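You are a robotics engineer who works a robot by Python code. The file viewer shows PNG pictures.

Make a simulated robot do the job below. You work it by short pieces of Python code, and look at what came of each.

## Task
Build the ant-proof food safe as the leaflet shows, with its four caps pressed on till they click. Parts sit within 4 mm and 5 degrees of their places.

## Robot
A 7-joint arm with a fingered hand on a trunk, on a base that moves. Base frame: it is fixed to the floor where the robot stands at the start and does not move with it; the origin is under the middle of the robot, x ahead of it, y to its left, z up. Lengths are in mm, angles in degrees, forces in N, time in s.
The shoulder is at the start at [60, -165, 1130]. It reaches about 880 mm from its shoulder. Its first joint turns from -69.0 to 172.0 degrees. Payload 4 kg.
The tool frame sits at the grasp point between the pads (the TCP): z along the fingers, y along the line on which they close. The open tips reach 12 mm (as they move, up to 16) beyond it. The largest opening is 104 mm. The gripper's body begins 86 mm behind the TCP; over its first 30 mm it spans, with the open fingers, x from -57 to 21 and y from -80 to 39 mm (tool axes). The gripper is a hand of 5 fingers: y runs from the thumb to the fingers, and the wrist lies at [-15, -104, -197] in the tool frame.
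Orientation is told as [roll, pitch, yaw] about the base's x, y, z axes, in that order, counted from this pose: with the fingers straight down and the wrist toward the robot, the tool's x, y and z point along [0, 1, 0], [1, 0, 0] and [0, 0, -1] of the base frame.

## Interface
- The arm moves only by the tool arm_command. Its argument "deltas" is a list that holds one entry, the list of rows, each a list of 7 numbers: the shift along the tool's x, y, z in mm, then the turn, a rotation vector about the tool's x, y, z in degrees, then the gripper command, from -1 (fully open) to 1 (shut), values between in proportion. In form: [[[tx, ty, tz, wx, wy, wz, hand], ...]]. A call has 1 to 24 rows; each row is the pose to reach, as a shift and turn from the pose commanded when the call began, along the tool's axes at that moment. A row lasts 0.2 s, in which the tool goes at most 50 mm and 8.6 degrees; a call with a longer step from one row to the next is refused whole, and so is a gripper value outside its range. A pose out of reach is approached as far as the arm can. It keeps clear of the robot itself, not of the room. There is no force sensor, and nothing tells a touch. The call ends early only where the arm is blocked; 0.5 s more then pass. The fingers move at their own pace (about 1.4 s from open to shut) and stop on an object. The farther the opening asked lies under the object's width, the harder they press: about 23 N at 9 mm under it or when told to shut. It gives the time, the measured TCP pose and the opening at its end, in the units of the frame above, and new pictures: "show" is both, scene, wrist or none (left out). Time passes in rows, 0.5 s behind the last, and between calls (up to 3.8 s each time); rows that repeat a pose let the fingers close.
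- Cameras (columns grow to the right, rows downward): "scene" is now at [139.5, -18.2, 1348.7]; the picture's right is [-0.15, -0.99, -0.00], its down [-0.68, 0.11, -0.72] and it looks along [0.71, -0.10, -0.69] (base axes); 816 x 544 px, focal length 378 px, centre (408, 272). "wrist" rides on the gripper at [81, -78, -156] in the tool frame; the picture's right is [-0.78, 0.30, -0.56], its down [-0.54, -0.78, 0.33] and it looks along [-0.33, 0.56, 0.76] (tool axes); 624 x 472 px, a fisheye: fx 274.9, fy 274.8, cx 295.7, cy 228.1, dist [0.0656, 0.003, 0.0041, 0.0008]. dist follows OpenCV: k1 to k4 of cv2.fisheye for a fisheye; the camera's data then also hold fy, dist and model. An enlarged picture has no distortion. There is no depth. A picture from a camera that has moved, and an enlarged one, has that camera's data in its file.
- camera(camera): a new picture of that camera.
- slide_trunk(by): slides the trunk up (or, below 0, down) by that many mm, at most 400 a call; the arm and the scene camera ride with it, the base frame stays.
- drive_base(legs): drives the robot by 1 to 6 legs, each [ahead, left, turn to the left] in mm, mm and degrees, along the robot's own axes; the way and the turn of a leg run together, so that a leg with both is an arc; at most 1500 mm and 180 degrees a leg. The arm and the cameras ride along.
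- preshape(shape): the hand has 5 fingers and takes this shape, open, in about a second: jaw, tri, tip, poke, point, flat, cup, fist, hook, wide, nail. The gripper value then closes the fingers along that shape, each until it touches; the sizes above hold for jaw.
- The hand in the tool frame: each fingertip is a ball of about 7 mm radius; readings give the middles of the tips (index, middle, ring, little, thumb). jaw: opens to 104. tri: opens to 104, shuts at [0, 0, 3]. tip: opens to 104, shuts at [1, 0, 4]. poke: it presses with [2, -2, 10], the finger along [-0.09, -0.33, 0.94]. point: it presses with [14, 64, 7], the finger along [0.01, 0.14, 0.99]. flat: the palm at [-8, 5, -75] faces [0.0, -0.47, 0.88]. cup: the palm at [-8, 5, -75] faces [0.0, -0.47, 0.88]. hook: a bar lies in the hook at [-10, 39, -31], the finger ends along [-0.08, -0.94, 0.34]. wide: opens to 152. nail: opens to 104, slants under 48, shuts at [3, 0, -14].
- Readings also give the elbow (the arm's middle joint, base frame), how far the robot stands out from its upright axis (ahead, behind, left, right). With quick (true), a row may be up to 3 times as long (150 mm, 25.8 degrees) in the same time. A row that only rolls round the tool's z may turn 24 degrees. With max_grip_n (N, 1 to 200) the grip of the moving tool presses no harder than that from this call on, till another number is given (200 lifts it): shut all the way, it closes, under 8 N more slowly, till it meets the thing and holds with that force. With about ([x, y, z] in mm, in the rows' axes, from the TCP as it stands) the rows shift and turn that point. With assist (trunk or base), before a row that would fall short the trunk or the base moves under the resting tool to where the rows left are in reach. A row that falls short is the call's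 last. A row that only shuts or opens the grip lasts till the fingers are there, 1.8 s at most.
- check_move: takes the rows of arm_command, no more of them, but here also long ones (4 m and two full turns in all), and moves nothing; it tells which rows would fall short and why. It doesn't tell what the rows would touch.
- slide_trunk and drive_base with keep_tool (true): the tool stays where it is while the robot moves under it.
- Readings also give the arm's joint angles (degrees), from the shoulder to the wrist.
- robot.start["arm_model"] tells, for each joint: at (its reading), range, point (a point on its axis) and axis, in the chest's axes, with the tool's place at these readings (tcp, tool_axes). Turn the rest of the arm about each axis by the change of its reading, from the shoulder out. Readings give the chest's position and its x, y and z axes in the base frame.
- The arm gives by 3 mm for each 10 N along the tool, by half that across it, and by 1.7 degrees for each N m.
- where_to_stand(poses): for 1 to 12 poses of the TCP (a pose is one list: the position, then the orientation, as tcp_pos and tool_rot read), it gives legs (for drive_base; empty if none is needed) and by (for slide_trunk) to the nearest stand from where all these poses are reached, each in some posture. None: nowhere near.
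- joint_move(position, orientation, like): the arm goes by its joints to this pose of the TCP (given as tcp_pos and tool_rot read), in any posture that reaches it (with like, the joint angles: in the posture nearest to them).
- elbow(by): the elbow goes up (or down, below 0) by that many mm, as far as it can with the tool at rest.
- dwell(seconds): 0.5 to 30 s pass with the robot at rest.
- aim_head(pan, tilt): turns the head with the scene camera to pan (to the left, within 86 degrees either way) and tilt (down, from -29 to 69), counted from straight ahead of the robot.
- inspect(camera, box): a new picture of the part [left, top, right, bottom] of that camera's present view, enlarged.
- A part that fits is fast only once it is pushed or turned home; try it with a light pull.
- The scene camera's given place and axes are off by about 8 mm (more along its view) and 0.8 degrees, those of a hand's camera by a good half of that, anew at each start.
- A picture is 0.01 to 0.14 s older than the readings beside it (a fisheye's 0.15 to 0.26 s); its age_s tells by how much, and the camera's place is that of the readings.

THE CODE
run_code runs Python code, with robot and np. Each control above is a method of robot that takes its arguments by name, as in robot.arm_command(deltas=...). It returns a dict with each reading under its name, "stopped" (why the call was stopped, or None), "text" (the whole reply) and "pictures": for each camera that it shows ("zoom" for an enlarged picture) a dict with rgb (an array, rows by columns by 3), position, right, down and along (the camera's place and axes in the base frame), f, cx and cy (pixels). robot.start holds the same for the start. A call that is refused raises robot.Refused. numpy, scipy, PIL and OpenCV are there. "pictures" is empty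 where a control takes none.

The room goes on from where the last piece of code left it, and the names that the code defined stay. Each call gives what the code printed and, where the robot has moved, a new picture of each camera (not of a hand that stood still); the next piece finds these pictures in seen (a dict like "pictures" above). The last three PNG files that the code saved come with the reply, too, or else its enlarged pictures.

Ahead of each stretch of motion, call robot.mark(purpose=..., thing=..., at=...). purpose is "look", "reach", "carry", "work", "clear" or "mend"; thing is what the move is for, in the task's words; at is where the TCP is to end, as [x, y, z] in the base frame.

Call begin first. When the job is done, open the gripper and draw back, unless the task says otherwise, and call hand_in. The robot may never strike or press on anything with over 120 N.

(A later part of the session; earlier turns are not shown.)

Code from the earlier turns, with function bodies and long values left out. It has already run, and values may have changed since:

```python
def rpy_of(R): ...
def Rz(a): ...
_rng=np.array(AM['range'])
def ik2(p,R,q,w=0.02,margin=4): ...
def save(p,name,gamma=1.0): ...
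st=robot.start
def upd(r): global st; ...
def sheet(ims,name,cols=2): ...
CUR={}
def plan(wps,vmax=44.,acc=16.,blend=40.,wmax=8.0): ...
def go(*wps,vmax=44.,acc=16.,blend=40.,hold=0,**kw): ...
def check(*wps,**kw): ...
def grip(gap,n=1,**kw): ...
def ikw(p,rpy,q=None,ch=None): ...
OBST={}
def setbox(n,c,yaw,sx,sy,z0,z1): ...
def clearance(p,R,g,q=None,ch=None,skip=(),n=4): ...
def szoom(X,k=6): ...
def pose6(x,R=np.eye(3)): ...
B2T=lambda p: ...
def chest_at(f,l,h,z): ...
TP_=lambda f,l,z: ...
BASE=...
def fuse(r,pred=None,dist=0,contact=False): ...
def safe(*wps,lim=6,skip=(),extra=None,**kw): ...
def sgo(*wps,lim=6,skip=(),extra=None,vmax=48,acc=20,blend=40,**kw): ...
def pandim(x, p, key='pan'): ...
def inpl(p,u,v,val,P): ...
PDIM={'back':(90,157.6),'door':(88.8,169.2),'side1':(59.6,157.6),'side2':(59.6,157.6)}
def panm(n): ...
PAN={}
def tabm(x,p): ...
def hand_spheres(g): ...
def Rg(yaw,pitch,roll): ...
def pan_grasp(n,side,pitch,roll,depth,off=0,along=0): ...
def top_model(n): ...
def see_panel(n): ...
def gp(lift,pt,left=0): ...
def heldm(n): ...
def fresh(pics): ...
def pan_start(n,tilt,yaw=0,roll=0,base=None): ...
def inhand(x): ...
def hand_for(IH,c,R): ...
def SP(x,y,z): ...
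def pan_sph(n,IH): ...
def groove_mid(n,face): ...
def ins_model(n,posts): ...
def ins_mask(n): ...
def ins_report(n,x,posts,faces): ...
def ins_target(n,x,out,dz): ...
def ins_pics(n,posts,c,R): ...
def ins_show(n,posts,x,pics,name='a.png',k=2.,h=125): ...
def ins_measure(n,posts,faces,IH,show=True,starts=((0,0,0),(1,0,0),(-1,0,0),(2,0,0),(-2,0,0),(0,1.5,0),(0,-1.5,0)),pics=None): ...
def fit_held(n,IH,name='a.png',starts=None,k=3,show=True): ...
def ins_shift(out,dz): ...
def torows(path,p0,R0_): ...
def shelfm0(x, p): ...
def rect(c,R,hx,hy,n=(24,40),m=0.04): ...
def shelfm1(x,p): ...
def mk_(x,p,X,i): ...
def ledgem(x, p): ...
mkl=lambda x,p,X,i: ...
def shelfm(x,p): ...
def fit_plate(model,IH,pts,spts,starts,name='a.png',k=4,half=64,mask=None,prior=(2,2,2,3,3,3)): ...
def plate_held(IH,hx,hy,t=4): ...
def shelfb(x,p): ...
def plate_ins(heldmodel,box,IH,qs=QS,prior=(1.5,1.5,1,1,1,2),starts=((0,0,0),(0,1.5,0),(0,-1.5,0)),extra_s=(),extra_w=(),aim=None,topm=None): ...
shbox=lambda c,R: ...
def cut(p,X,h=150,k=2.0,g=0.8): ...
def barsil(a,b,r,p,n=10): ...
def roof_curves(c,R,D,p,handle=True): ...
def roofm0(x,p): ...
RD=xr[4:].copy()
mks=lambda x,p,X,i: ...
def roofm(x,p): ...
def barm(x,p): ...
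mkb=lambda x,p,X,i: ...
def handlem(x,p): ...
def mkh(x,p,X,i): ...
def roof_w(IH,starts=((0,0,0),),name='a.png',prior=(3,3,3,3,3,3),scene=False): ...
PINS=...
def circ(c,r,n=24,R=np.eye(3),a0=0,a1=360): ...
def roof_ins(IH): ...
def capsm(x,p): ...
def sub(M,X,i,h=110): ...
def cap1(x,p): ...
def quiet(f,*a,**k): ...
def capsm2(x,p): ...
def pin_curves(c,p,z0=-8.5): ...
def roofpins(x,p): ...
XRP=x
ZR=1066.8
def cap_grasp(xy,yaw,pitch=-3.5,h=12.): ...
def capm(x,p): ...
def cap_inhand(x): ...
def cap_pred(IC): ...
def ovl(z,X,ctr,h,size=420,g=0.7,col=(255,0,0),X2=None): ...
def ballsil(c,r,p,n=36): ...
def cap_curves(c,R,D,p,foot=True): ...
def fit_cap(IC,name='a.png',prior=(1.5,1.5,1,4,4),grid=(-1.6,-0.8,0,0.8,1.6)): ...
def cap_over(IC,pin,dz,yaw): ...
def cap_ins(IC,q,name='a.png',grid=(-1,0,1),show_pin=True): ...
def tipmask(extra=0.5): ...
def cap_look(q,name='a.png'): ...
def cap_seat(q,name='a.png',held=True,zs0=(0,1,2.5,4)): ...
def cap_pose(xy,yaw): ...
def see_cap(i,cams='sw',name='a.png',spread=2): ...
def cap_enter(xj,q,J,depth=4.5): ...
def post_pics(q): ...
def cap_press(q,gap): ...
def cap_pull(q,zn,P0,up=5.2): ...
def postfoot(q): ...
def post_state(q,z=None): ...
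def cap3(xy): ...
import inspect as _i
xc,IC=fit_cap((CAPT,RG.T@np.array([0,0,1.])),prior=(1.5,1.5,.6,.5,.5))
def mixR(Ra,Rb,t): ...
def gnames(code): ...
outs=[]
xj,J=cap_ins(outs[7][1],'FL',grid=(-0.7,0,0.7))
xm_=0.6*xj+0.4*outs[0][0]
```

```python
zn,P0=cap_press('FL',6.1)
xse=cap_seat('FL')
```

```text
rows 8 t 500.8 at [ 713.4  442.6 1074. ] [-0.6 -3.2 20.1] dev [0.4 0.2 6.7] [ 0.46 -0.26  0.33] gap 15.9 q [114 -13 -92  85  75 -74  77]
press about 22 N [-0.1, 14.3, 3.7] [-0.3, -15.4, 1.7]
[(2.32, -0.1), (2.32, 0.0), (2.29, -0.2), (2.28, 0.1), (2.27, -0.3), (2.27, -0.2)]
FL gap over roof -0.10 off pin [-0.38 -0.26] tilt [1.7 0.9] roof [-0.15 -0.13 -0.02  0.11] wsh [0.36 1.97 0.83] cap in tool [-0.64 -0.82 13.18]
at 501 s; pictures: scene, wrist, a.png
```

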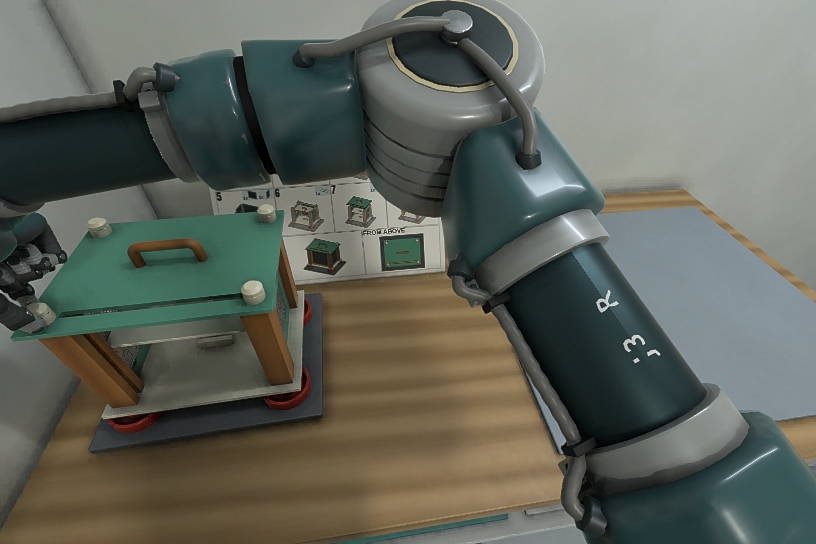

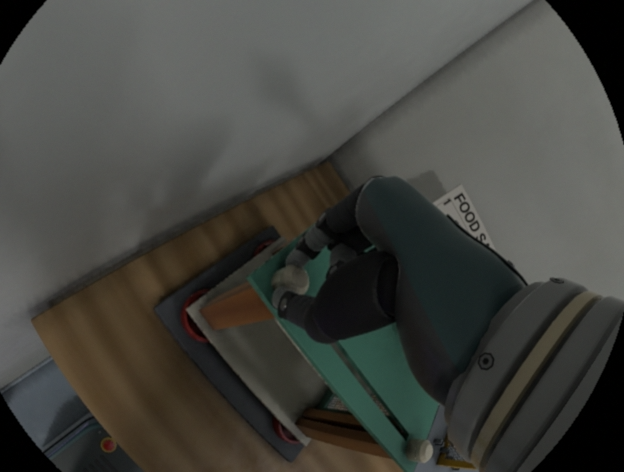

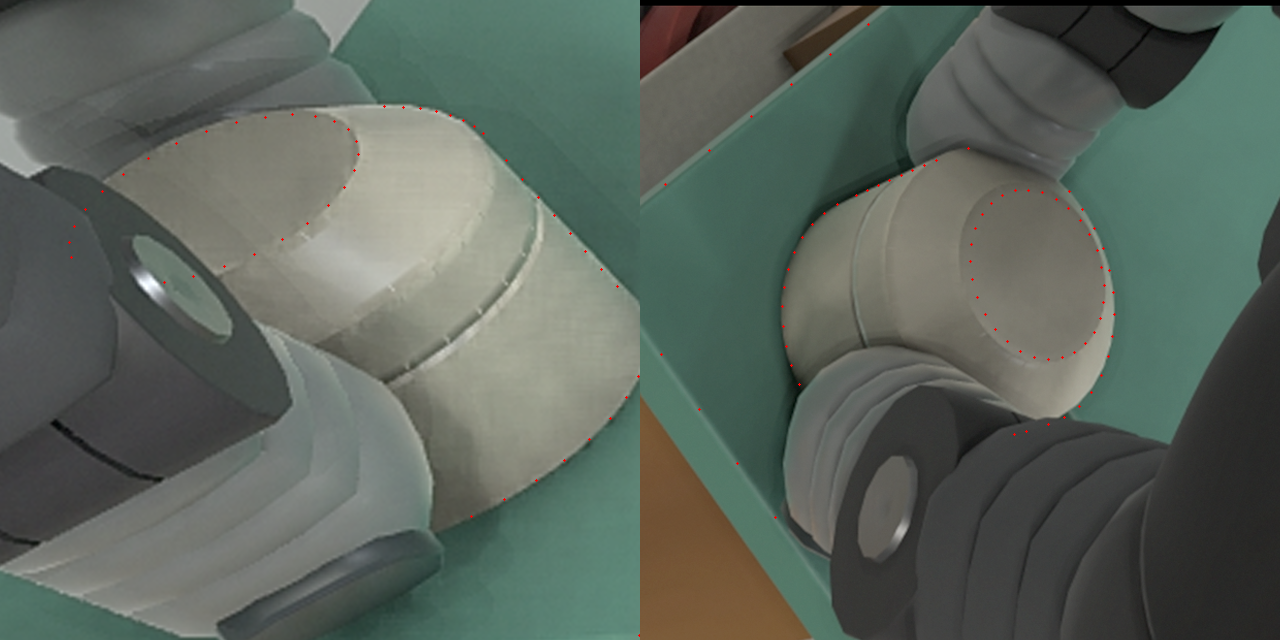

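```python
P1=cap_pull('FL',zn,P0,up=5.4)
xse=cap_seat('FL')
```

```text
rows 8 t 502.7 at [ 713.4  442.6 1086.1] [-0.6 -3.2 20.1] dev [-0.2 -0.9 -0.6] [ 0.07 -0.06  0.28] gap 16.2 q [115 -13 -91  85  75 -74  76]
[(2.13, 1.5), (2.13, 1.5), (2.09, 1.6), (2.09, 1.6), (2.09, 1.5), (2.09, 1.5)]
FL gap over roof 1.35 off pin [ 0.63 -0.08] tilt [1.  1.6] roof [ 1.53  0.37  0.23 -0.02] wsh [-1.9  -0.    1.78] cap in tool [-1.   -1.66 15.32]
at 503 s; pictures: scene, wrist, b.png, a.png
```

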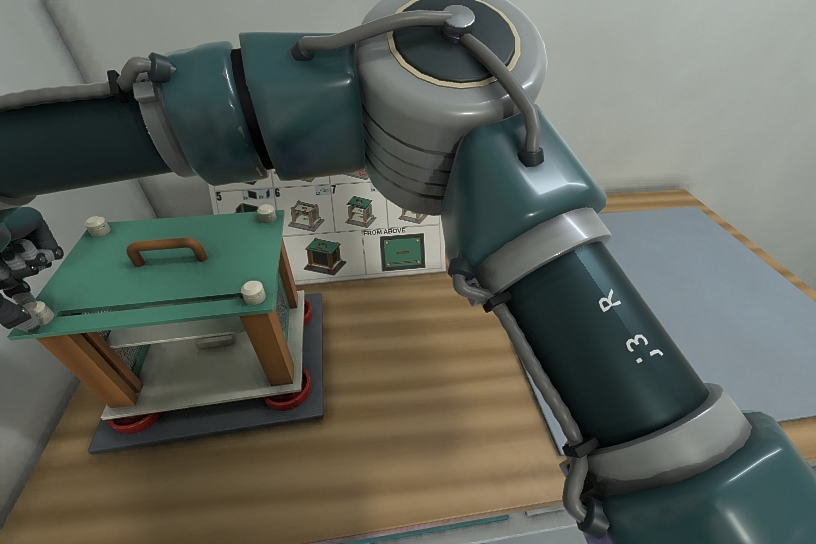

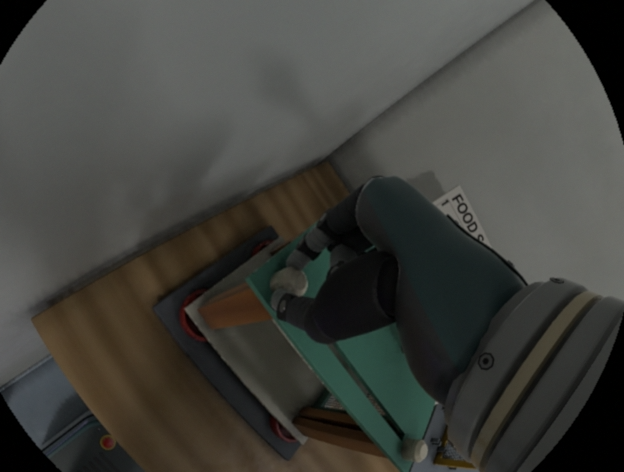

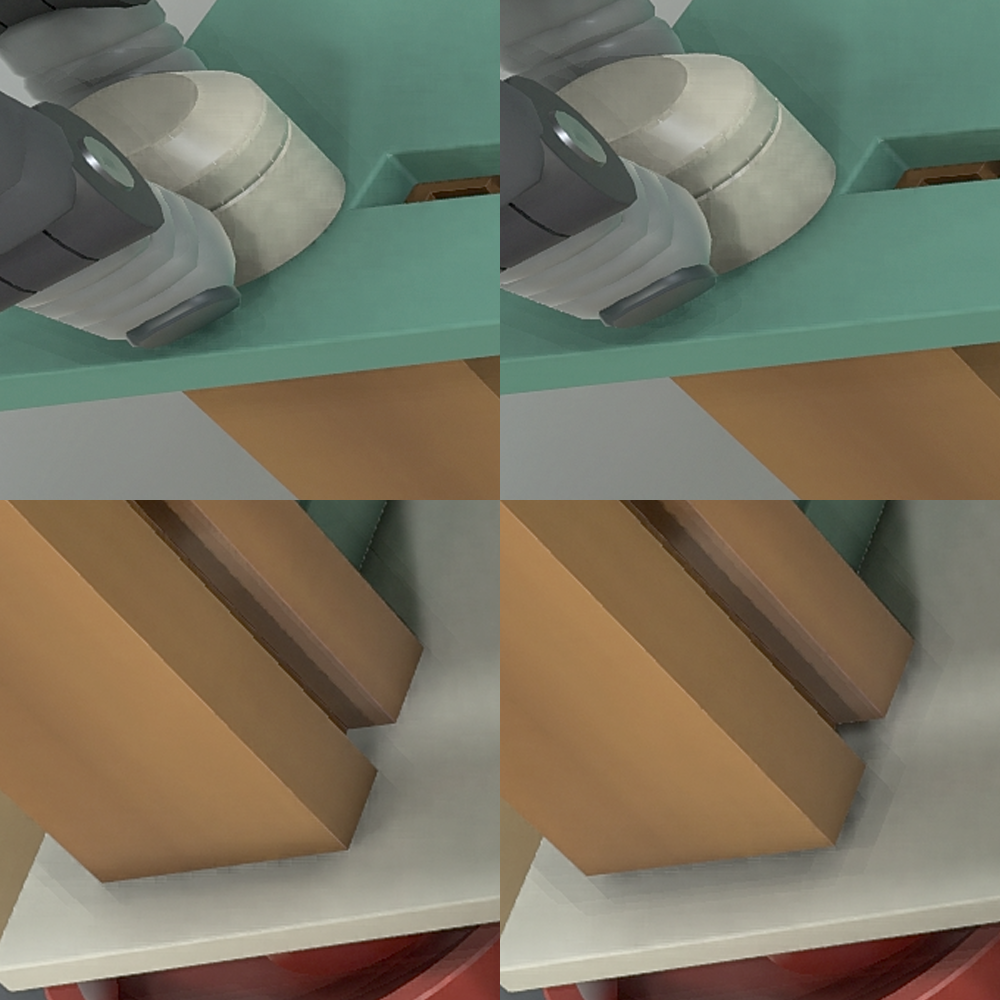

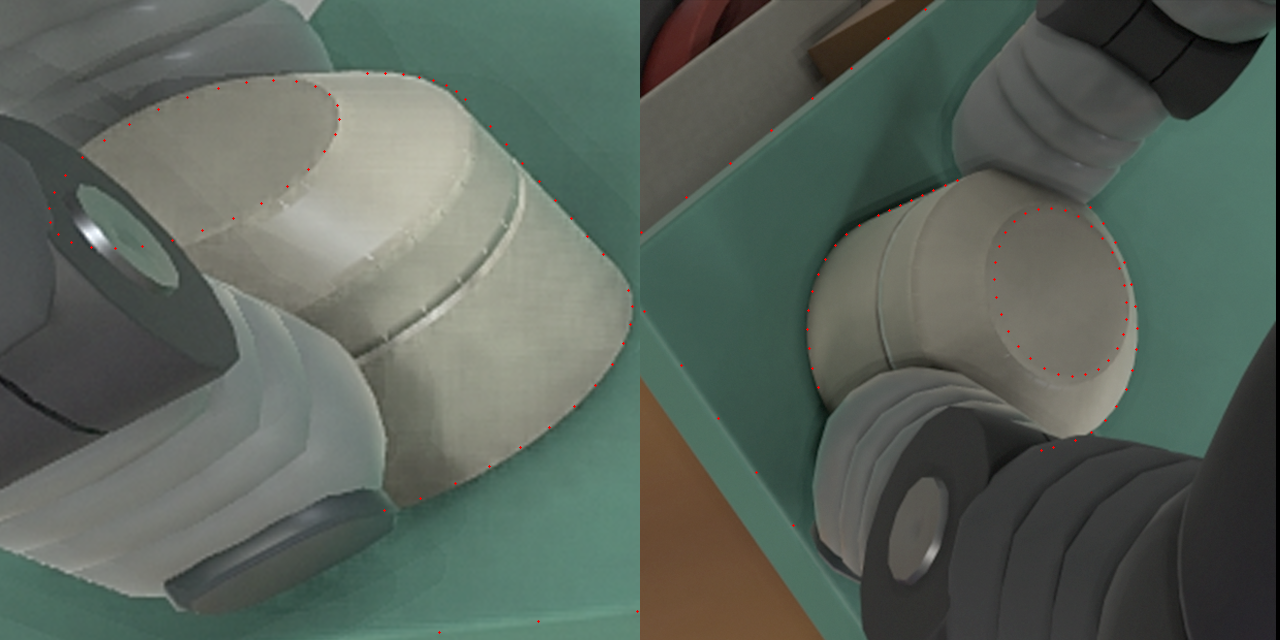

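```python
pc_=CUR['p'].copy()
go((np.r_[pc_[:2],zn+0.6],None,0),vmax=3,acc=3,hold=1,contact=True)
print(post_state('FL'))
print(post_state('FR'))
```

```text
rows 4 t 504.7 at [ 713.4  442.6 1081.3] [-0.6 -3.2 20.1] dev [-1.1 -1.1  0.1] [ 0.22 -0.04  0.32] gap 16.0 q [115 -13 -92  85  76 -73  77]
FL post dx dy dz yaw tilt [ 0.71  0.42  0.6  -1.28  0.22  0.19]
[ 0.71   0.418  0.595 -1.28   0.221  0.194]
FR post dx dy dz yaw tilt [ 0.92  0.53 -0.45 -0.43  0.03  0.2 ]
[ 0.919  0.527 -0.452 -0.427  0.029  0.199]
at 505 s; pictures: scene, wrist, 1258_zoom.png, 1259_zoom.png
```

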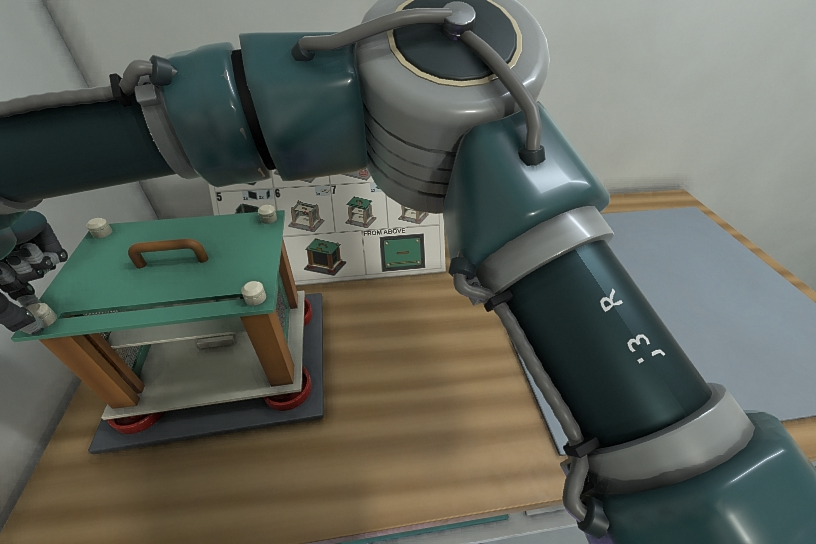

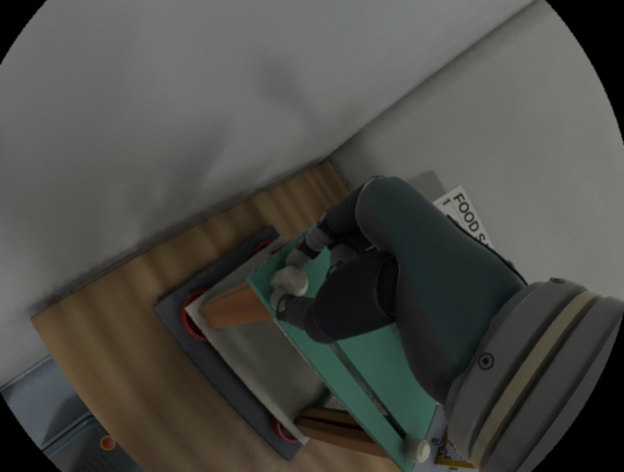

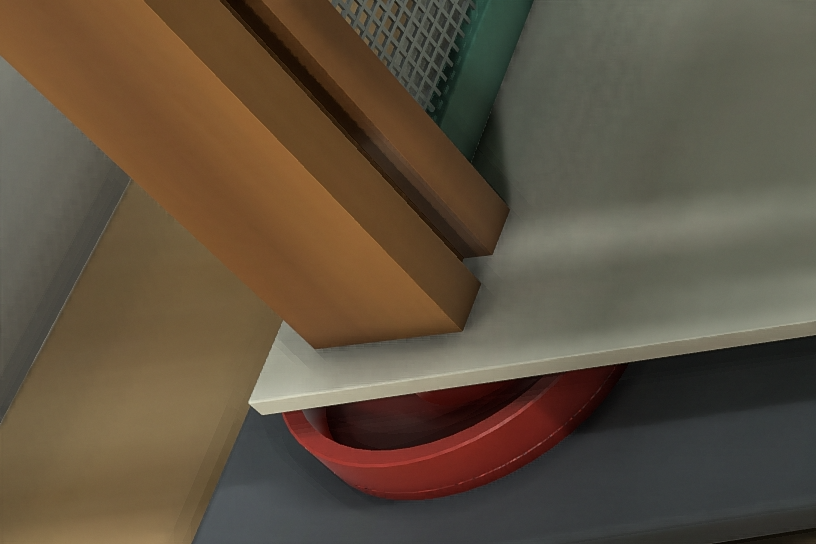

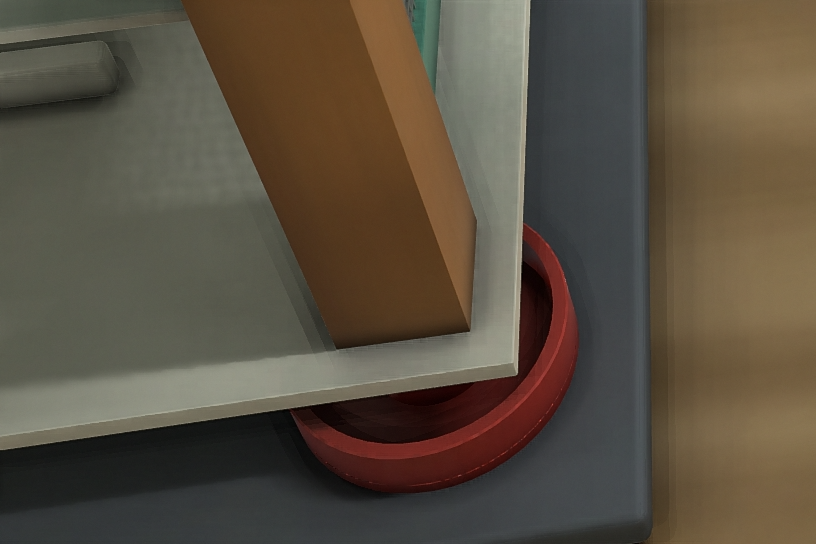

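```python
setbox('ScapFL',PINS['FL'],0,22,22,1066,1087)
print(PAN['door'],PDIM['door'],RD)
```

```text
[ 909.715 -234.139 1028.22    -1.209    0.017   -6.953] (88.8, 169.2) [ 94.435 124.657   5.016 -69.73    4.319  91.715  26.1     5.8    35.025]
at 505 s; pictures: none, as the robot has not moved
```

```python
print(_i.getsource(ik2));print(_rng.round(0) if hasattr(_rng,'round') else _rng)
print(st['joint angles'],st['chest position'],st['robot x, y, heading'])
def door_grasp(side,pitch,roll,yoff,ztab=9.5,along=0,off=0):
    c,R=pose6(PAN['door']);Rh=R@Rg(90*side+yoff,pitch,roll);return c+R@[along,off,ztab]-Rh@[0,0,3.2],Rh
SLOT=np.r_[XRP[:2],ZR]+Rz(XRP[3])@[RD[3],0,0];print(SLOT,B2T(SLOT),SP(-70,0,ZR))
for roll in(0,6,12):
    pg,Rgr=door_grasp(-1,-5,roll,-3.5)
    c_,R_=pose6(PAN['door']);IH_=(Rgr.T@(c_-pg),Rgr.T@R_)
    Rd=Rz(BASE[3]+90)
    for zc in(1156,1220,1280,1340):
        ch=chest_at(220,207,0,zc)
        out=[]
        for p_,R__ in[(pg,Rgr),(pg+[0,0,60],Rgr)]+[hand_for(IH_,np.r_[SLOT[:2],z],Rd) for z in(1069+200,1069+170,1069+85,1069)]:
            r_=ikw(p_,R__,ch=ch);out.append(r_)
        print('roll',roll,'zc',zc,rpy_of(R__).round(0))
        for o_ in out:print('   ',[np.round(v,0) if hasattr(v,'round') else v for v in o_] if isinstance(o_,tuple) else np.round(o_))
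```

```text
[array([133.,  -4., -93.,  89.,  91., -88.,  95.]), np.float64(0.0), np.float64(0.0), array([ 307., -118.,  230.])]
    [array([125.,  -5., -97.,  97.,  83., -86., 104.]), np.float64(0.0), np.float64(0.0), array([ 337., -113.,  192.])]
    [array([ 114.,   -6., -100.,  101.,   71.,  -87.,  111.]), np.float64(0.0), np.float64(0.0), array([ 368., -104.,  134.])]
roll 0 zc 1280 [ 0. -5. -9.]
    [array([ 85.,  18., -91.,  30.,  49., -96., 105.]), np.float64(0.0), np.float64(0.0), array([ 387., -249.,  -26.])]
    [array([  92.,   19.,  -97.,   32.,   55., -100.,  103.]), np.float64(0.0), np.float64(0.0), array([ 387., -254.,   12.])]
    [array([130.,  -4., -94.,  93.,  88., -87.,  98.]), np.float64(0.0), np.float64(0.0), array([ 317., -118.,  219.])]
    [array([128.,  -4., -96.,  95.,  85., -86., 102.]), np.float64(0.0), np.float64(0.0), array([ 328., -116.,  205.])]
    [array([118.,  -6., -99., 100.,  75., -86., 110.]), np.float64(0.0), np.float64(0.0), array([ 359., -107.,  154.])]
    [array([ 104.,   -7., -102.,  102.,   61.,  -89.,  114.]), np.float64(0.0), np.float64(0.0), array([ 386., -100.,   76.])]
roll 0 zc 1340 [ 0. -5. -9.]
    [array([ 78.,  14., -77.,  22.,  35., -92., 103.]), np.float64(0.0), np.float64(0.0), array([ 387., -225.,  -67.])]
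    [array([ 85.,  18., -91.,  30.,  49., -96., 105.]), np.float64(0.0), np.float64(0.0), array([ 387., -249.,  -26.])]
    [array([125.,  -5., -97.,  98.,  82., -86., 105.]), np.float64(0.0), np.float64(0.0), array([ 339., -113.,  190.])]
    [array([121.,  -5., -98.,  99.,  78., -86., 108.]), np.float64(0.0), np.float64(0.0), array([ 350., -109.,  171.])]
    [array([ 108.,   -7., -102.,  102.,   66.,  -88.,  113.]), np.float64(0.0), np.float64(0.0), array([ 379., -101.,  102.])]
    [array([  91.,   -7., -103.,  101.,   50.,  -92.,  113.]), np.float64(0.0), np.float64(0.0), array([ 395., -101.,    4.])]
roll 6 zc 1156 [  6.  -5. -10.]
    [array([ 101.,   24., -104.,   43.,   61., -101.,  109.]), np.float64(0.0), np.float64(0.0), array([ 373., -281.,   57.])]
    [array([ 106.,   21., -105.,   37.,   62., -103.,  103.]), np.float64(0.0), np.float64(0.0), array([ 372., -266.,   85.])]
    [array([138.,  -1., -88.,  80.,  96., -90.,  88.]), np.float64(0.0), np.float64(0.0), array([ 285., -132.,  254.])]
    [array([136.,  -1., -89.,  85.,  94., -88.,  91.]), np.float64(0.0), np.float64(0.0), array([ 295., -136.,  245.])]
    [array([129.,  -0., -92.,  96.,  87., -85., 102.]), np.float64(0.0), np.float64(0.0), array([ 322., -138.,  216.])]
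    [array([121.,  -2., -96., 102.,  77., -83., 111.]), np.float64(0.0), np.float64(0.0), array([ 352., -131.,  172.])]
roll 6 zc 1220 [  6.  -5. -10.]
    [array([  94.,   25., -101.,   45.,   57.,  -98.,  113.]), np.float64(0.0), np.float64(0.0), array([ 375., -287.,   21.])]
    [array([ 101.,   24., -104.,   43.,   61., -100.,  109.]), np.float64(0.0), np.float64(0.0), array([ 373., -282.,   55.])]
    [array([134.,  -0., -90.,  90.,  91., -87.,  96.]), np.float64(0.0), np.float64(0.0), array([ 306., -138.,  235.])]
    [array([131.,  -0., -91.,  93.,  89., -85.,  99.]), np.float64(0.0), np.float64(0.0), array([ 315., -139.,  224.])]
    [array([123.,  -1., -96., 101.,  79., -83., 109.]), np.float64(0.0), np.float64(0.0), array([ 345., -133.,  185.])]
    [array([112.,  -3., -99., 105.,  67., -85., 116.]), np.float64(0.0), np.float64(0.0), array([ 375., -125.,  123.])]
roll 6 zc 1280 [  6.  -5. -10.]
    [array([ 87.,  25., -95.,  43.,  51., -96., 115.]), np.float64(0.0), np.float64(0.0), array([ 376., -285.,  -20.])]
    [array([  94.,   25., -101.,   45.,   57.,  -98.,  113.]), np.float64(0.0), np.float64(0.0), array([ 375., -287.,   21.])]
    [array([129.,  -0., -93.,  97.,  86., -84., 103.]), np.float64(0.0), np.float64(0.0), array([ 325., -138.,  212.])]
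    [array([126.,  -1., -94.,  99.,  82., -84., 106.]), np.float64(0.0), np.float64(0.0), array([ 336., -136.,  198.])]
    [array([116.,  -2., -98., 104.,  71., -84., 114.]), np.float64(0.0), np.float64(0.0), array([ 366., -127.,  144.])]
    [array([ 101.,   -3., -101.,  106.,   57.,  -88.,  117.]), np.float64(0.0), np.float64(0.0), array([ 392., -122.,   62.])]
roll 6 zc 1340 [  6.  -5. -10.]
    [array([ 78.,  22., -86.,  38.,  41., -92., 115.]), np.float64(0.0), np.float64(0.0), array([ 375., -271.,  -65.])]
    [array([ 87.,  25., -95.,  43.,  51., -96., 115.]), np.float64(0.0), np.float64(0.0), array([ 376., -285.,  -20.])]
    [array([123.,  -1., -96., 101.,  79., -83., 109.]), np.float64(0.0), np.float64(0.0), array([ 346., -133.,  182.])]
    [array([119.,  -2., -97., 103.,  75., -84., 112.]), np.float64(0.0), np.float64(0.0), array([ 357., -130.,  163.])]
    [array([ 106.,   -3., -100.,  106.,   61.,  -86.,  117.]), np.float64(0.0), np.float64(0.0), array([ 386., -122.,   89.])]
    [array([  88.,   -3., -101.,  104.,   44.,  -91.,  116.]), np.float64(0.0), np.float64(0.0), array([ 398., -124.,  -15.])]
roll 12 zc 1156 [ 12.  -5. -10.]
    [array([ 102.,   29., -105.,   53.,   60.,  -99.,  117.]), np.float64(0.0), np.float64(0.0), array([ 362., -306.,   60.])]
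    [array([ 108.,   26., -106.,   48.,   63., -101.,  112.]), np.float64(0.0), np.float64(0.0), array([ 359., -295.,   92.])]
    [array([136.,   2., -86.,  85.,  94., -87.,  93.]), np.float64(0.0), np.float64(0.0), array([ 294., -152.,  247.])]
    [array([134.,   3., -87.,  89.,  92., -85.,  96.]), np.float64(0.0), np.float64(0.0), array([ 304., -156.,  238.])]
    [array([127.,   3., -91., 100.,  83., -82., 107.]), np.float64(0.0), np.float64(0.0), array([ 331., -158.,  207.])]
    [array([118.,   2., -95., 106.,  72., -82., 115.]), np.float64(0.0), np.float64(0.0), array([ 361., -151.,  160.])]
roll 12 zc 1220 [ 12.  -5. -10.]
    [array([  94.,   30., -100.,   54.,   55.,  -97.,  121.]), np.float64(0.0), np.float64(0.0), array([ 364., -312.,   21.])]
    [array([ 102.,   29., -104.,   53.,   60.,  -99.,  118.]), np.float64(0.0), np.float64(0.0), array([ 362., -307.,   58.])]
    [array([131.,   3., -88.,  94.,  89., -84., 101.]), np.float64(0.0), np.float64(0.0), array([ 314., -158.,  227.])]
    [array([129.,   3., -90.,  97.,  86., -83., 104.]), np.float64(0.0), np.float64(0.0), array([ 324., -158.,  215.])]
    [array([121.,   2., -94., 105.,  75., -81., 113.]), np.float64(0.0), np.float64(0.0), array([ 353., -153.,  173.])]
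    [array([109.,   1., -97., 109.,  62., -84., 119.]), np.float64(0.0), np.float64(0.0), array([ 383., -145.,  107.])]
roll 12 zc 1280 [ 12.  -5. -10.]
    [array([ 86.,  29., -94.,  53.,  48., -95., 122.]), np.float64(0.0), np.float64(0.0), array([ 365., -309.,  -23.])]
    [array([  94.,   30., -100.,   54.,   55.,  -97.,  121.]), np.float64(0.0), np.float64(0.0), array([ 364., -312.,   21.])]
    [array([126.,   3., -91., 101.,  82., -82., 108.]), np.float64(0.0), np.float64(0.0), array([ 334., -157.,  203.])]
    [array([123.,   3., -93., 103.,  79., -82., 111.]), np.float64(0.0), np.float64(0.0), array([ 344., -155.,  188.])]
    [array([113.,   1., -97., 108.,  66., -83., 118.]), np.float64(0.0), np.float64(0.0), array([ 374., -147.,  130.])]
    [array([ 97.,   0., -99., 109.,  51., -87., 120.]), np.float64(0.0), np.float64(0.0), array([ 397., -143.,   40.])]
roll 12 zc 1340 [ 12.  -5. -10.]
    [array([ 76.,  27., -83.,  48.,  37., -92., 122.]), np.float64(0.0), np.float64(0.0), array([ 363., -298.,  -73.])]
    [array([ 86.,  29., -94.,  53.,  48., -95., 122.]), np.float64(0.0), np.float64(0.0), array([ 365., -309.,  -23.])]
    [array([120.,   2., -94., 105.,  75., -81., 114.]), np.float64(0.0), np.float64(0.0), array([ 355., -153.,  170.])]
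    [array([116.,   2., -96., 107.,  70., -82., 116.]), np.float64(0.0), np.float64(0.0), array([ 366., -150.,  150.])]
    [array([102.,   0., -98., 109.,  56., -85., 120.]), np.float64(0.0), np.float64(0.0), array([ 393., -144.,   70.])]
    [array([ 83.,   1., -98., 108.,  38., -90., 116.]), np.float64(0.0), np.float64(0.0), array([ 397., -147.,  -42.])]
at 505 s; pictures: none, as the robot has not moved
```

```python
print([ (j['range']) for j in robot.start['arm_model']['joints']] if isinstance(robot.start['arm_model'],dict) and 'joints' in robot.start['arm_model'] else str(robot.start['arm_model'])[:900])
pgD,RgD=door_grasp(-1,-5,4,-3.5)
print(pgD,rpy_of(RgD))
pa=CUR['p'].copy();Ra=CUR['R'].copy()
W1=(pa+[0,0,62],Ra,34);W2=(TP_(800,200,1165),mixR(Ra,RgD,0.52),34);W3=(pgD+[0,0,58],RgD,34)
CUR['gap']=34
try:
    safe(W1,W2,W3,vmax=48,acc=20,skip=('ScapFL','SpinFL','Sroof','SpostFL'))
except AssertionError as e:print(e)
check(W1,W2,W3,(pgD,RgD,30),vmax=48,acc=20)
CUR['gap']=0
print(clearance(pgD+[0,0,58],RgD,104),clearance(pgD,RgD,30,skip=('tab',)))
```

```text
{'at': [41.22, 125.48, -26.17, 124.79, 111.94, -55.27, 18.02], 'range': [[-66.0, 170.0], [-23.0, 147.0], [-147.0, 147.0], [2.0, 144.0], [-164.0, 164.0], [-115.0, 115.0], [-172.0, 172.0]], 'point': [[59.5, -90.9, 0.3], [59.5, -160.9, 0.5], [20.5, -243.8, 45.3], [-52.3, -442.3, 156.4], [50.8, -432.5, 168.7], [261.2, -377.1, 171.8], [294.4, -377.4, 127.9]], 'axis': [[0.0, -1.0, 0.0036], [-0.7519, -0.0024, -0.6593], [-0.3826, -0.8128, 0.4394], [-0.1502, 0.5239, 0.8384], [0.967, 0.2545, 0.0142], [0.2471, -0.9497, 0.1922], [0.6022, -0.0049, -0.7983]], 'slides': [False, False, False, False, False, False, False], 'tcp': [365.8, -363.4, -25.5], 'tool_axes': [[-0.0001, 1.0, -0.0062], [1.0, 0.0001, 0.0005], [0.0005, -0.0062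, -1.0]]}
[ 909.567 -233.557 1040.891] [   4.153   -6.188 -100.816]
closest (30.7, 'Sleft', 'h[-9, 23, 4]', 0) | 19 rows every row is in reach
21 rows: every row is in reach
fingertips at the last pose, as now bent (base frame): [[911.0, -249.0, 1038.0], [902.0, -224.0, 1097.0], [885.0, -218.0, 1103.0], [874.0, -214.0, 1107.0], [917.0, -219.0, 1036.0]]
[(60.1, 'tab', 'h[0, -59, 3]'), (75.2, 'door', 'h[0, -59, 3]'), (108.3, 'wallB', 'h[84, -84, -164]'), (111.8, 'leaflet', 'h[0, -59, 3]')] [(12.8, 'door', 'h[0, -22, 3]'), (79.7, 'leaflet', 'h[84, -84, -164]'), (108.3, 'wallB', 'h[84, -84, -164]'), (203.6, 'leaffoot', 'h[0, -22, 3]')]
at 505 s; pictures: scene, wrist
```

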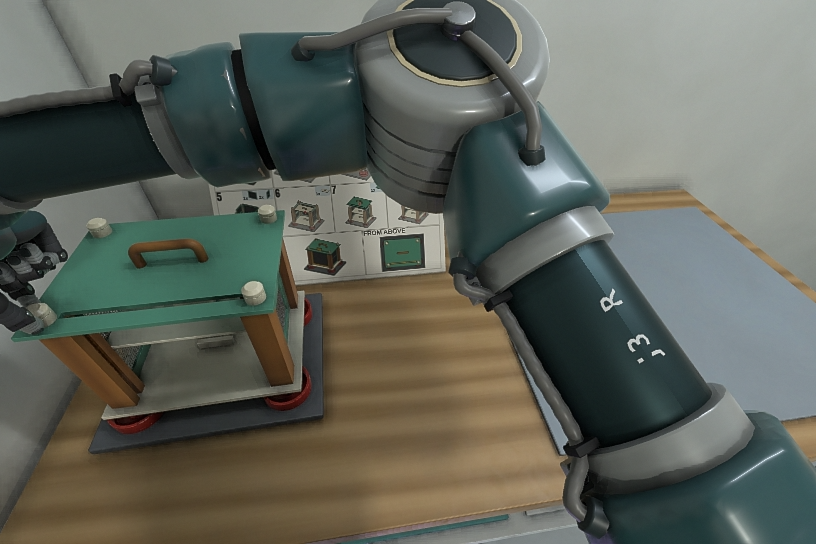

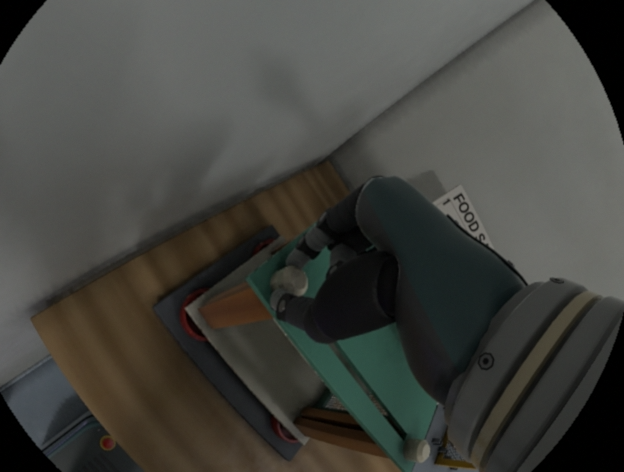

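```python
robot.mark(purpose='clear',thing='cap',at=[float(v) for v in np.round(W1[0])])
grip(34,contact=True,max_grip_n=14)
robot.mark(purpose='reach',thing='door',at=[float(v) for v in np.round(pgD)])
go(W1,W2,W3,vmax=48,acc=20)
r_=upd(robot.preshape(shape='tri'));CUR['gap']=104;fuse(r_,(CUR['p'],CUR['R']),0)
print(CUR['p'],rpy_of(CUR['R']),CUR['dev'],st['fingertips'])
xw_,xs_=see_panel('door')
```

```text
rows 1 t 506.2 at [ 713.4  442.6 1081.3] [-0.6 -3.2 20.1] dev [-0.2 -2.6 -0.8] [ 0.04 -0.11  0.29] gap 33.1 q [115 -13 -92  85  76 -73  77]
rows 19 t 511.1 at [ 913.4 -233.6 1098.4] [   4.3   -6.4 -100.3] dev [ 3.9 -0.  -0.5] [-0.21 -0.07  0.48] gap 33.2 q [ 108   19 -114   34   71 -101  102]
[ 913.452 -233.62  1098.185] [   4.23    -6.364 -100.353] [ 0.111 -0.114 -0.457] [[8.1, 56.9, 2.4], [-9.0, 54.0, 4.0], [-25.3, -7.0, -55.9], [-36.1, -8.9, -61.9], [0.6, -59.0, 2.0]]
[np.float64(2.24), np.float64(2.21), np.float64(2.21), np.float64(2.21), np.float64(1.64)]
fit [ 912.84 -235.27 1027.63   -2.11   -0.06   -6.79] sd [0.11 0.57 1.36 0.28 0.07 0.14] n [5, 58, 6] med 0.24 in 1.0
fit [ 910.22 -234.04 1028.6    -1.13   -0.02   -6.66] sd [0.63 0.44 0.41 0.18 0.09 0.09] n [138] med 0.26 in 1.0
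known [ 909.72 -234.14 1028.22   -1.21    0.02   -6.95]
at 512 s; pictures: scene, wrist, a.png
```

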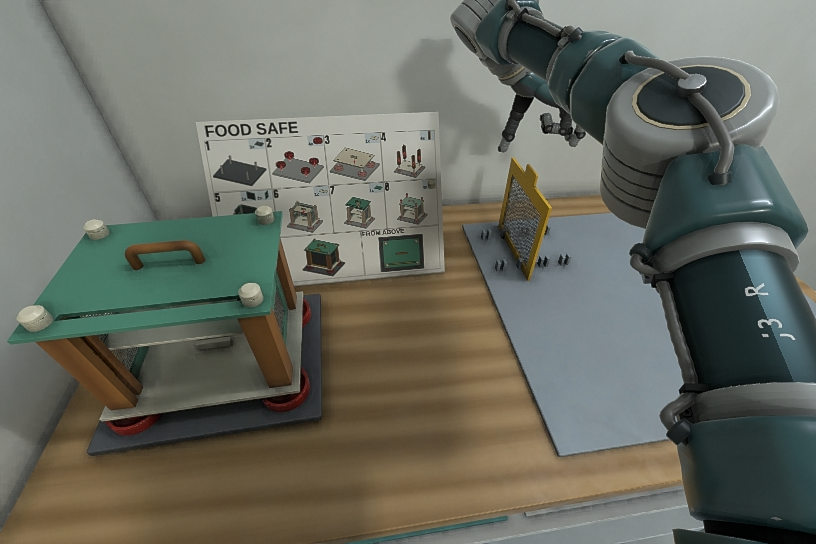

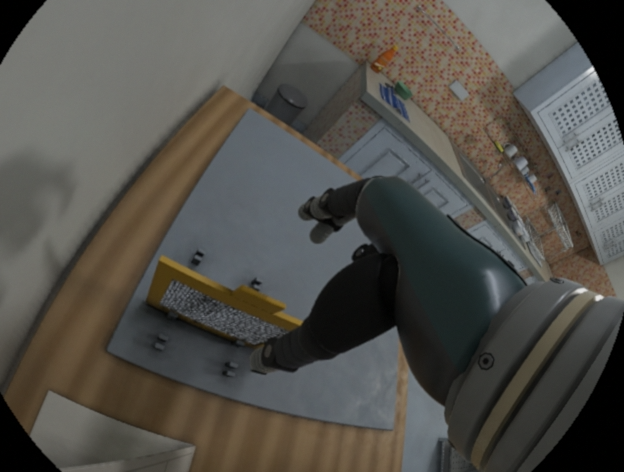

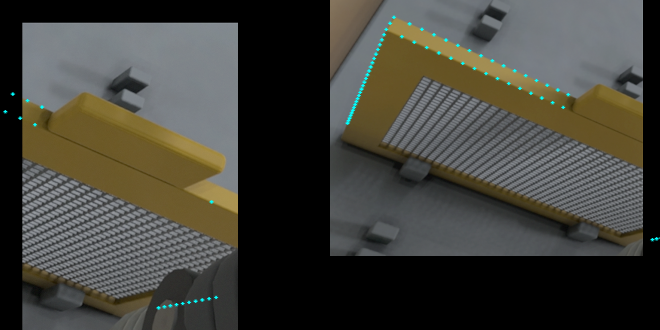

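```python
print(CUR['S']['position'],st['chest position'],st['robot x, y, heading'])
zA=szoom(SP(-70,60,1066),5);zB=szoom(SP(-70,-60,1066),5);zD=szoom(pose6(PAN['door'])[0]-[0,0,70],3.5)
rc=np.r_[XRP[:2],ZR];Xr=np.concatenate(roof_curves(rc,Rz(XRP[3]),RD,zA))
sheet([ovl(zA,Xr,SP(-70,60,1066),272,700),ovl(zB,Xr,SP(-70,-60,1066),272,700)],'a.png')
save(zD,'b.png',0.8)
```

```text
[ 383.2  145.9 1375.1] [245.8, 175.2, 1158.7] [243.7, 179.6, -6.5]
at 512 s; pictures: a.png, b.png
```

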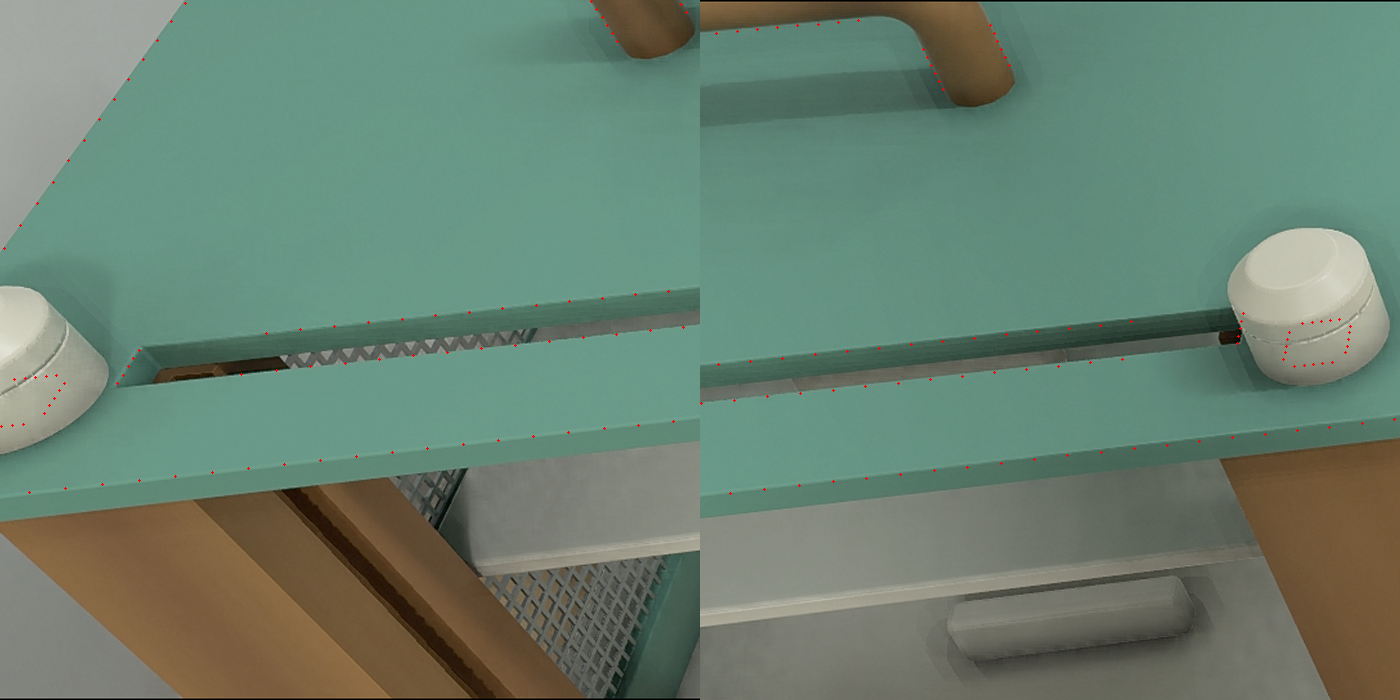

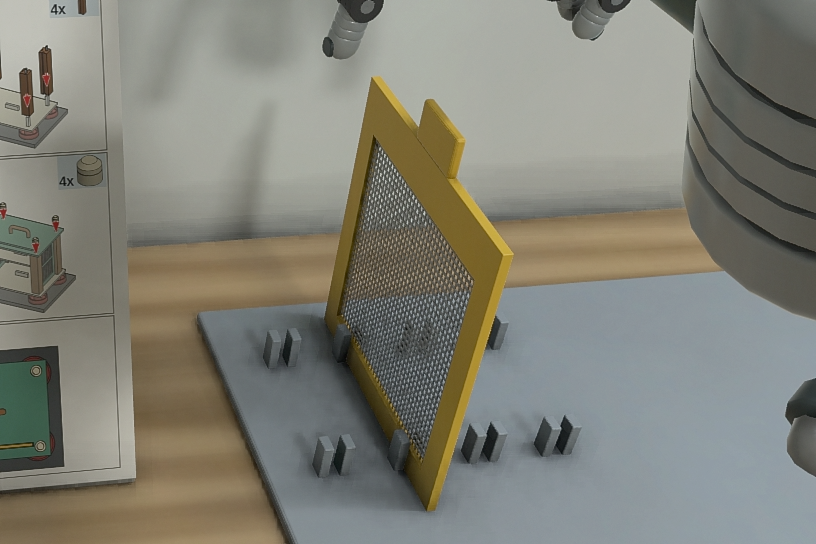

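```python
PAN['door']=np.array([911.2,-234.6,1028.3,-1.25,0,-6.8])
pgD,RgD=door_grasp(-1,-5,3,-3.5,ztab=9.5)
print(pgD,rpy_of(RgD))
sgo((pgD+[0,0,22],RgD,40),(pgD,RgD,24,8),skip=('tab',),vmax=12,acc=6,blend=5,hold=1)
grip(0,max_grip_n=15,contact=True)
print(st['fingertips'])
IHD=inhand(PAN['door'])
xD=fit_held('door',IHD,starts=[(t,y,0,0) for t in(-1.5,0,1.5) for y in(-1.5,1.5)])
```

```text
[ 911.102 -234.02  1040.974] [   3.168   -6.233 -100.578]
closest (10.0, 'door', 'h[0, -19, 3]', 7) | 8 rows every row is in reach
rows 9 t 514.4 at [ 910.4 -232.9 1041.1] [   3.1   -6.1 -100.7] dev [-1.6  2.4  0.4] [ 0.28  0.02 -0.18] gap 22.5 q [ 105   21 -116   39   72  -99  107]
rows 1 t 515.7 at [ 910.4 -232.9 1041.1] [   3.1   -6.1 -100.7] dev [-0.7  1.3  0. ] [ 0.13  0.02 -0.08] gap 1.5 q [ 105   21 -116   39   72  -99  107]
[[9.4, 6.4, 4.9], [-9.1, 7.5, 4.1], [-24.6, -7.2, -57.8], [-37.4, -8.1, -63.2], [0.6, -8.0, 2.5]]
[3.53, 3.53, 3.4, 3.23, 3.05, 2.91]
fit [ 913.09 -233.87 1025.82   -1.57    0.32   -6.66] sd [0.08 0.2  0.37 0.05 0.06 0.06] n [155, 10, 27, 67, 71] med 0.46 in 0.93
in hand [ 2.  -1.2 15.4] change [ 1.6 -1.3  2.4] [-0.34  0.3   0.14]
at 516 s; pictures: scene, wrist, a.png
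```

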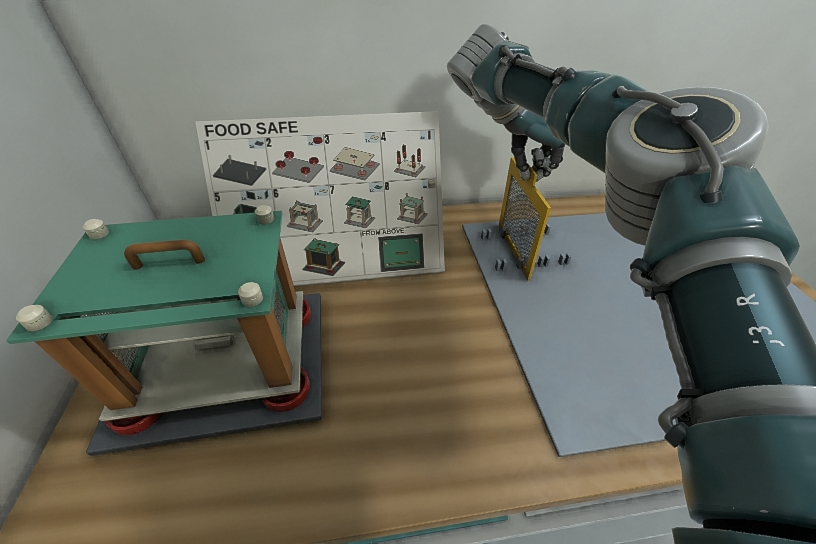

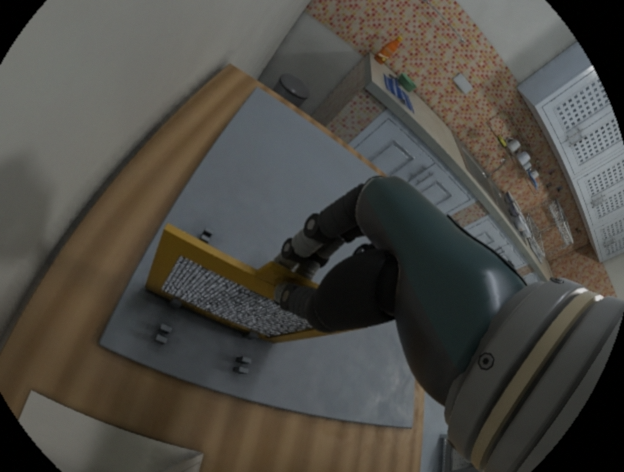

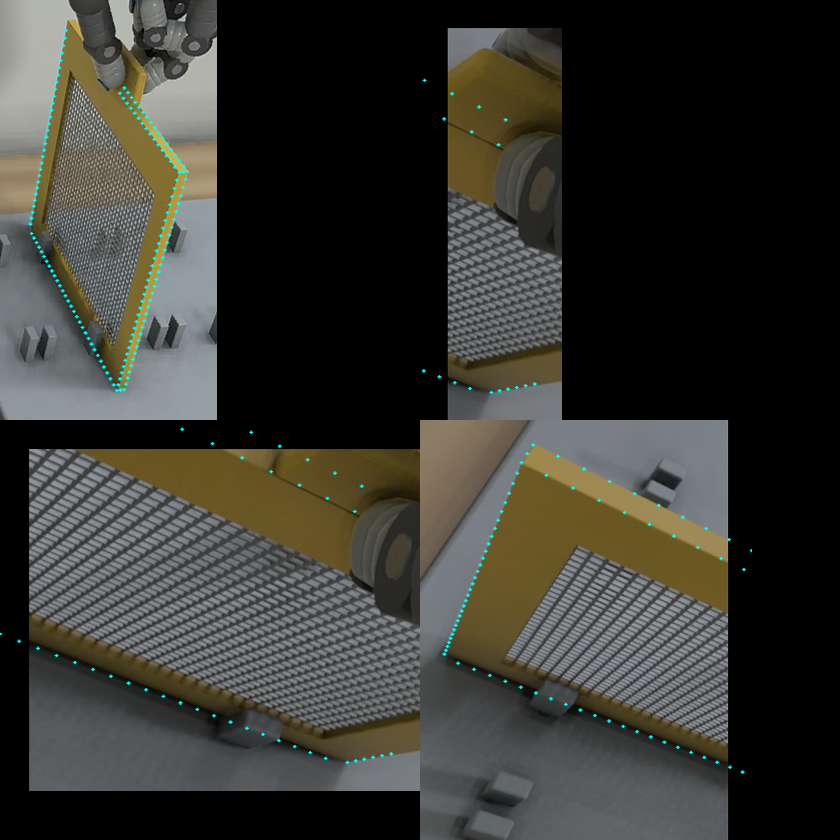

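```python
xD0=xD.copy();xD0[:3]=[911.5,-233.9,1028.0]
IHD=inhand(xD0);print(IHD[0])
OBST.pop('door',None);OBST.pop('tab',None)
YD=-5.7
Rd=Rz(YD+90)
print(rpy_of(hand_for(IHD,[0,0,0],Rd)[1]))
HD=169.2
pHv,RHv=hand_for(IHD,np.r_[SLOT[:2],1100+HD],Rd);print(pHv,rpy_of(RHv))
pa=CUR['p'].copy();Ra=CUR['R'].copy()
ex=pan_sph('door',IHD)
V1=(pa+[0,0,60],Ra,0,24);V2=(TP_(770,90,1286),mixR(Ra,RHv,0.62),0);V3=(pHv+[0,0,4],RHv,0)
kw_=dict(vmax=46,acc=14,blend=70)
print(len(plan([V1,V2,V3],**kw_)))
safe(V1,V2,V3,extra=ex,**kw_)
for p_,R_,g_ in plan([V1,V2,V3],**kw_)[:8]:print((p_-pa).round(1),rpy_of(R_).round(1))
check(V1,V2,V3,(pHv-[0,0,202],RHv,0),**kw_)
```

```text
[ 0.569 -0.625 13.201]
[ 3.243 -4.476 -9.729]
[ 708.503  335.098 1282.357] [ 3.243 -4.476 -9.729]
21
closest (5.2, 'Shandle', 'held', 15) | 21 rows every row is in reach
Traceback (most recent call last):
  File "code241", line 14, in <module>
    safe(V1,V2,V3,extra=ex,**kw_)
    ~~~~^^^^^^^^^^^^^^^^^^^^^^^^^
  File "code73", line 20, in safe
    assert b[0]>lim and 'every row' in r,'not safe'
           ^^^^^^^^^^^^^^^^^^^^^^^^^^^^^
AssertionError: not safe
at 516 s; pictures: scene, wrist
```

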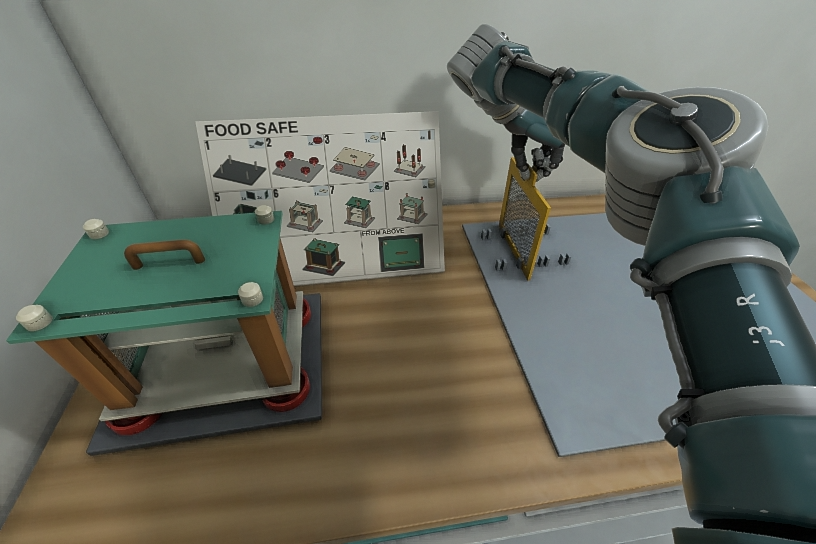

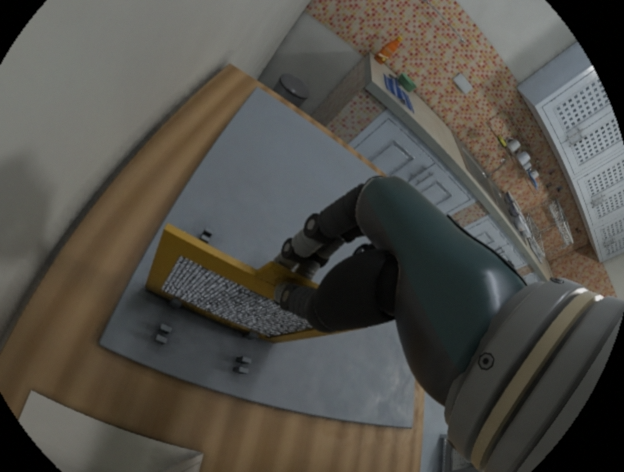

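```python
V1=(pa+[0,0,64],Ra,0,24);V2=(TP_(690,130,1303),mixR(Ra,RHv,0.8),0);V3=(pHv+[0,0,3],RHv,0)
print(len(plan([V1,V2,V3],**kw_)))
safe(V1,V2,V3,extra=ex,**kw_)
for p_,R_,g_ in plan([V1,V2,V3],**kw_):print((p_-pa).round(1),B2T(p_).round(0),rpy_of(R_).round(1))
check(V1,V2,V3,(pHv-[0,0,202],RHv,0),**kw_)
```

```text
22
closest (12.4, 'ScapFR', 'held', 20) | 22 rows every row is in reach
[ 0.   0.  10.9] [ 932. -122.] [   3.1   -6.1 -100.7]
[-0.   0.  32.6] [ 932. -122.] [   3.1   -6.1 -100.7]
[-2.2  2.9 53.3] [ 929. -119.] [   3.1   -6.1 -100.7]
[-9.5 12.6 71.2] [ 921. -110.] [  3.1  -6.  -97.7]
[-27.5  36.6  89.9] [900. -89.] [  3.   -5.9 -91.1]
[-49.6  65.9 110.8] [875. -62.] [  2.9  -5.8 -83.5]
[-71.6  95.3 131.6] [849. -36.] [  2.9  -5.7 -75.8]
[-93.7 124.6 152.4] [824.  -9.] [  2.9  -5.5 -68.1]
[-115.8  154.   173.2] [798.  17.] [  2.8  -5.4 -60.5]
[-137.8  183.3  194. ] [773.  44.] [  2.9  -5.2 -52.8]
[-159.9  212.7  214.8] [747.  70.] [  2.9  -5.1 -45.2]
[-181.6  242.3  235.3] [722.  97.] [  2.9  -4.9 -37.5]
[-197.6  275.5  249.9] [703. 128.] [  3.   -4.8 -29.9]
[-206.2  313.2  257.2] [689. 164.] [  3.   -4.7 -25.9]
[-207.7  355.5  257.2] [683. 206.] [  3.1  -4.7 -23.1]
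[-206.5  399.4  254.5] [679. 250.] [  3.1  -4.6 -20.3]
[-205.3  443.3  251.8] [675. 294.] [  3.1  -4.6 -17.6]
[-204.1  485.6  249.2] [671. 336.] [  3.2  -4.5 -14.9]
[-203.2  519.7  247.2] [668. 370.] [  3.2  -4.5 -12.8]
[-202.5  544.7  245.6] [665. 395.] [  3.2  -4.5 -11.2]
[-202.1  560.8  244.7] [664. 411.] [  3.2  -4.5 -10.2]
[-201.9  568.   244.2] [663. 418.] [ 3.2 -4.5 -9.7]
26 rows: every row is in reach
fingertips at the last pose, as now bent (base frame): [[718.0, 342.0, 1078.0], [716.0, 324.0, 1077.0], [693.0, 308.0, 1136.0], [690.0, 297.0, 1141.0], [702.0, 336.0, 1078.0]]
at 516 s; pictures: scene, wrist
```

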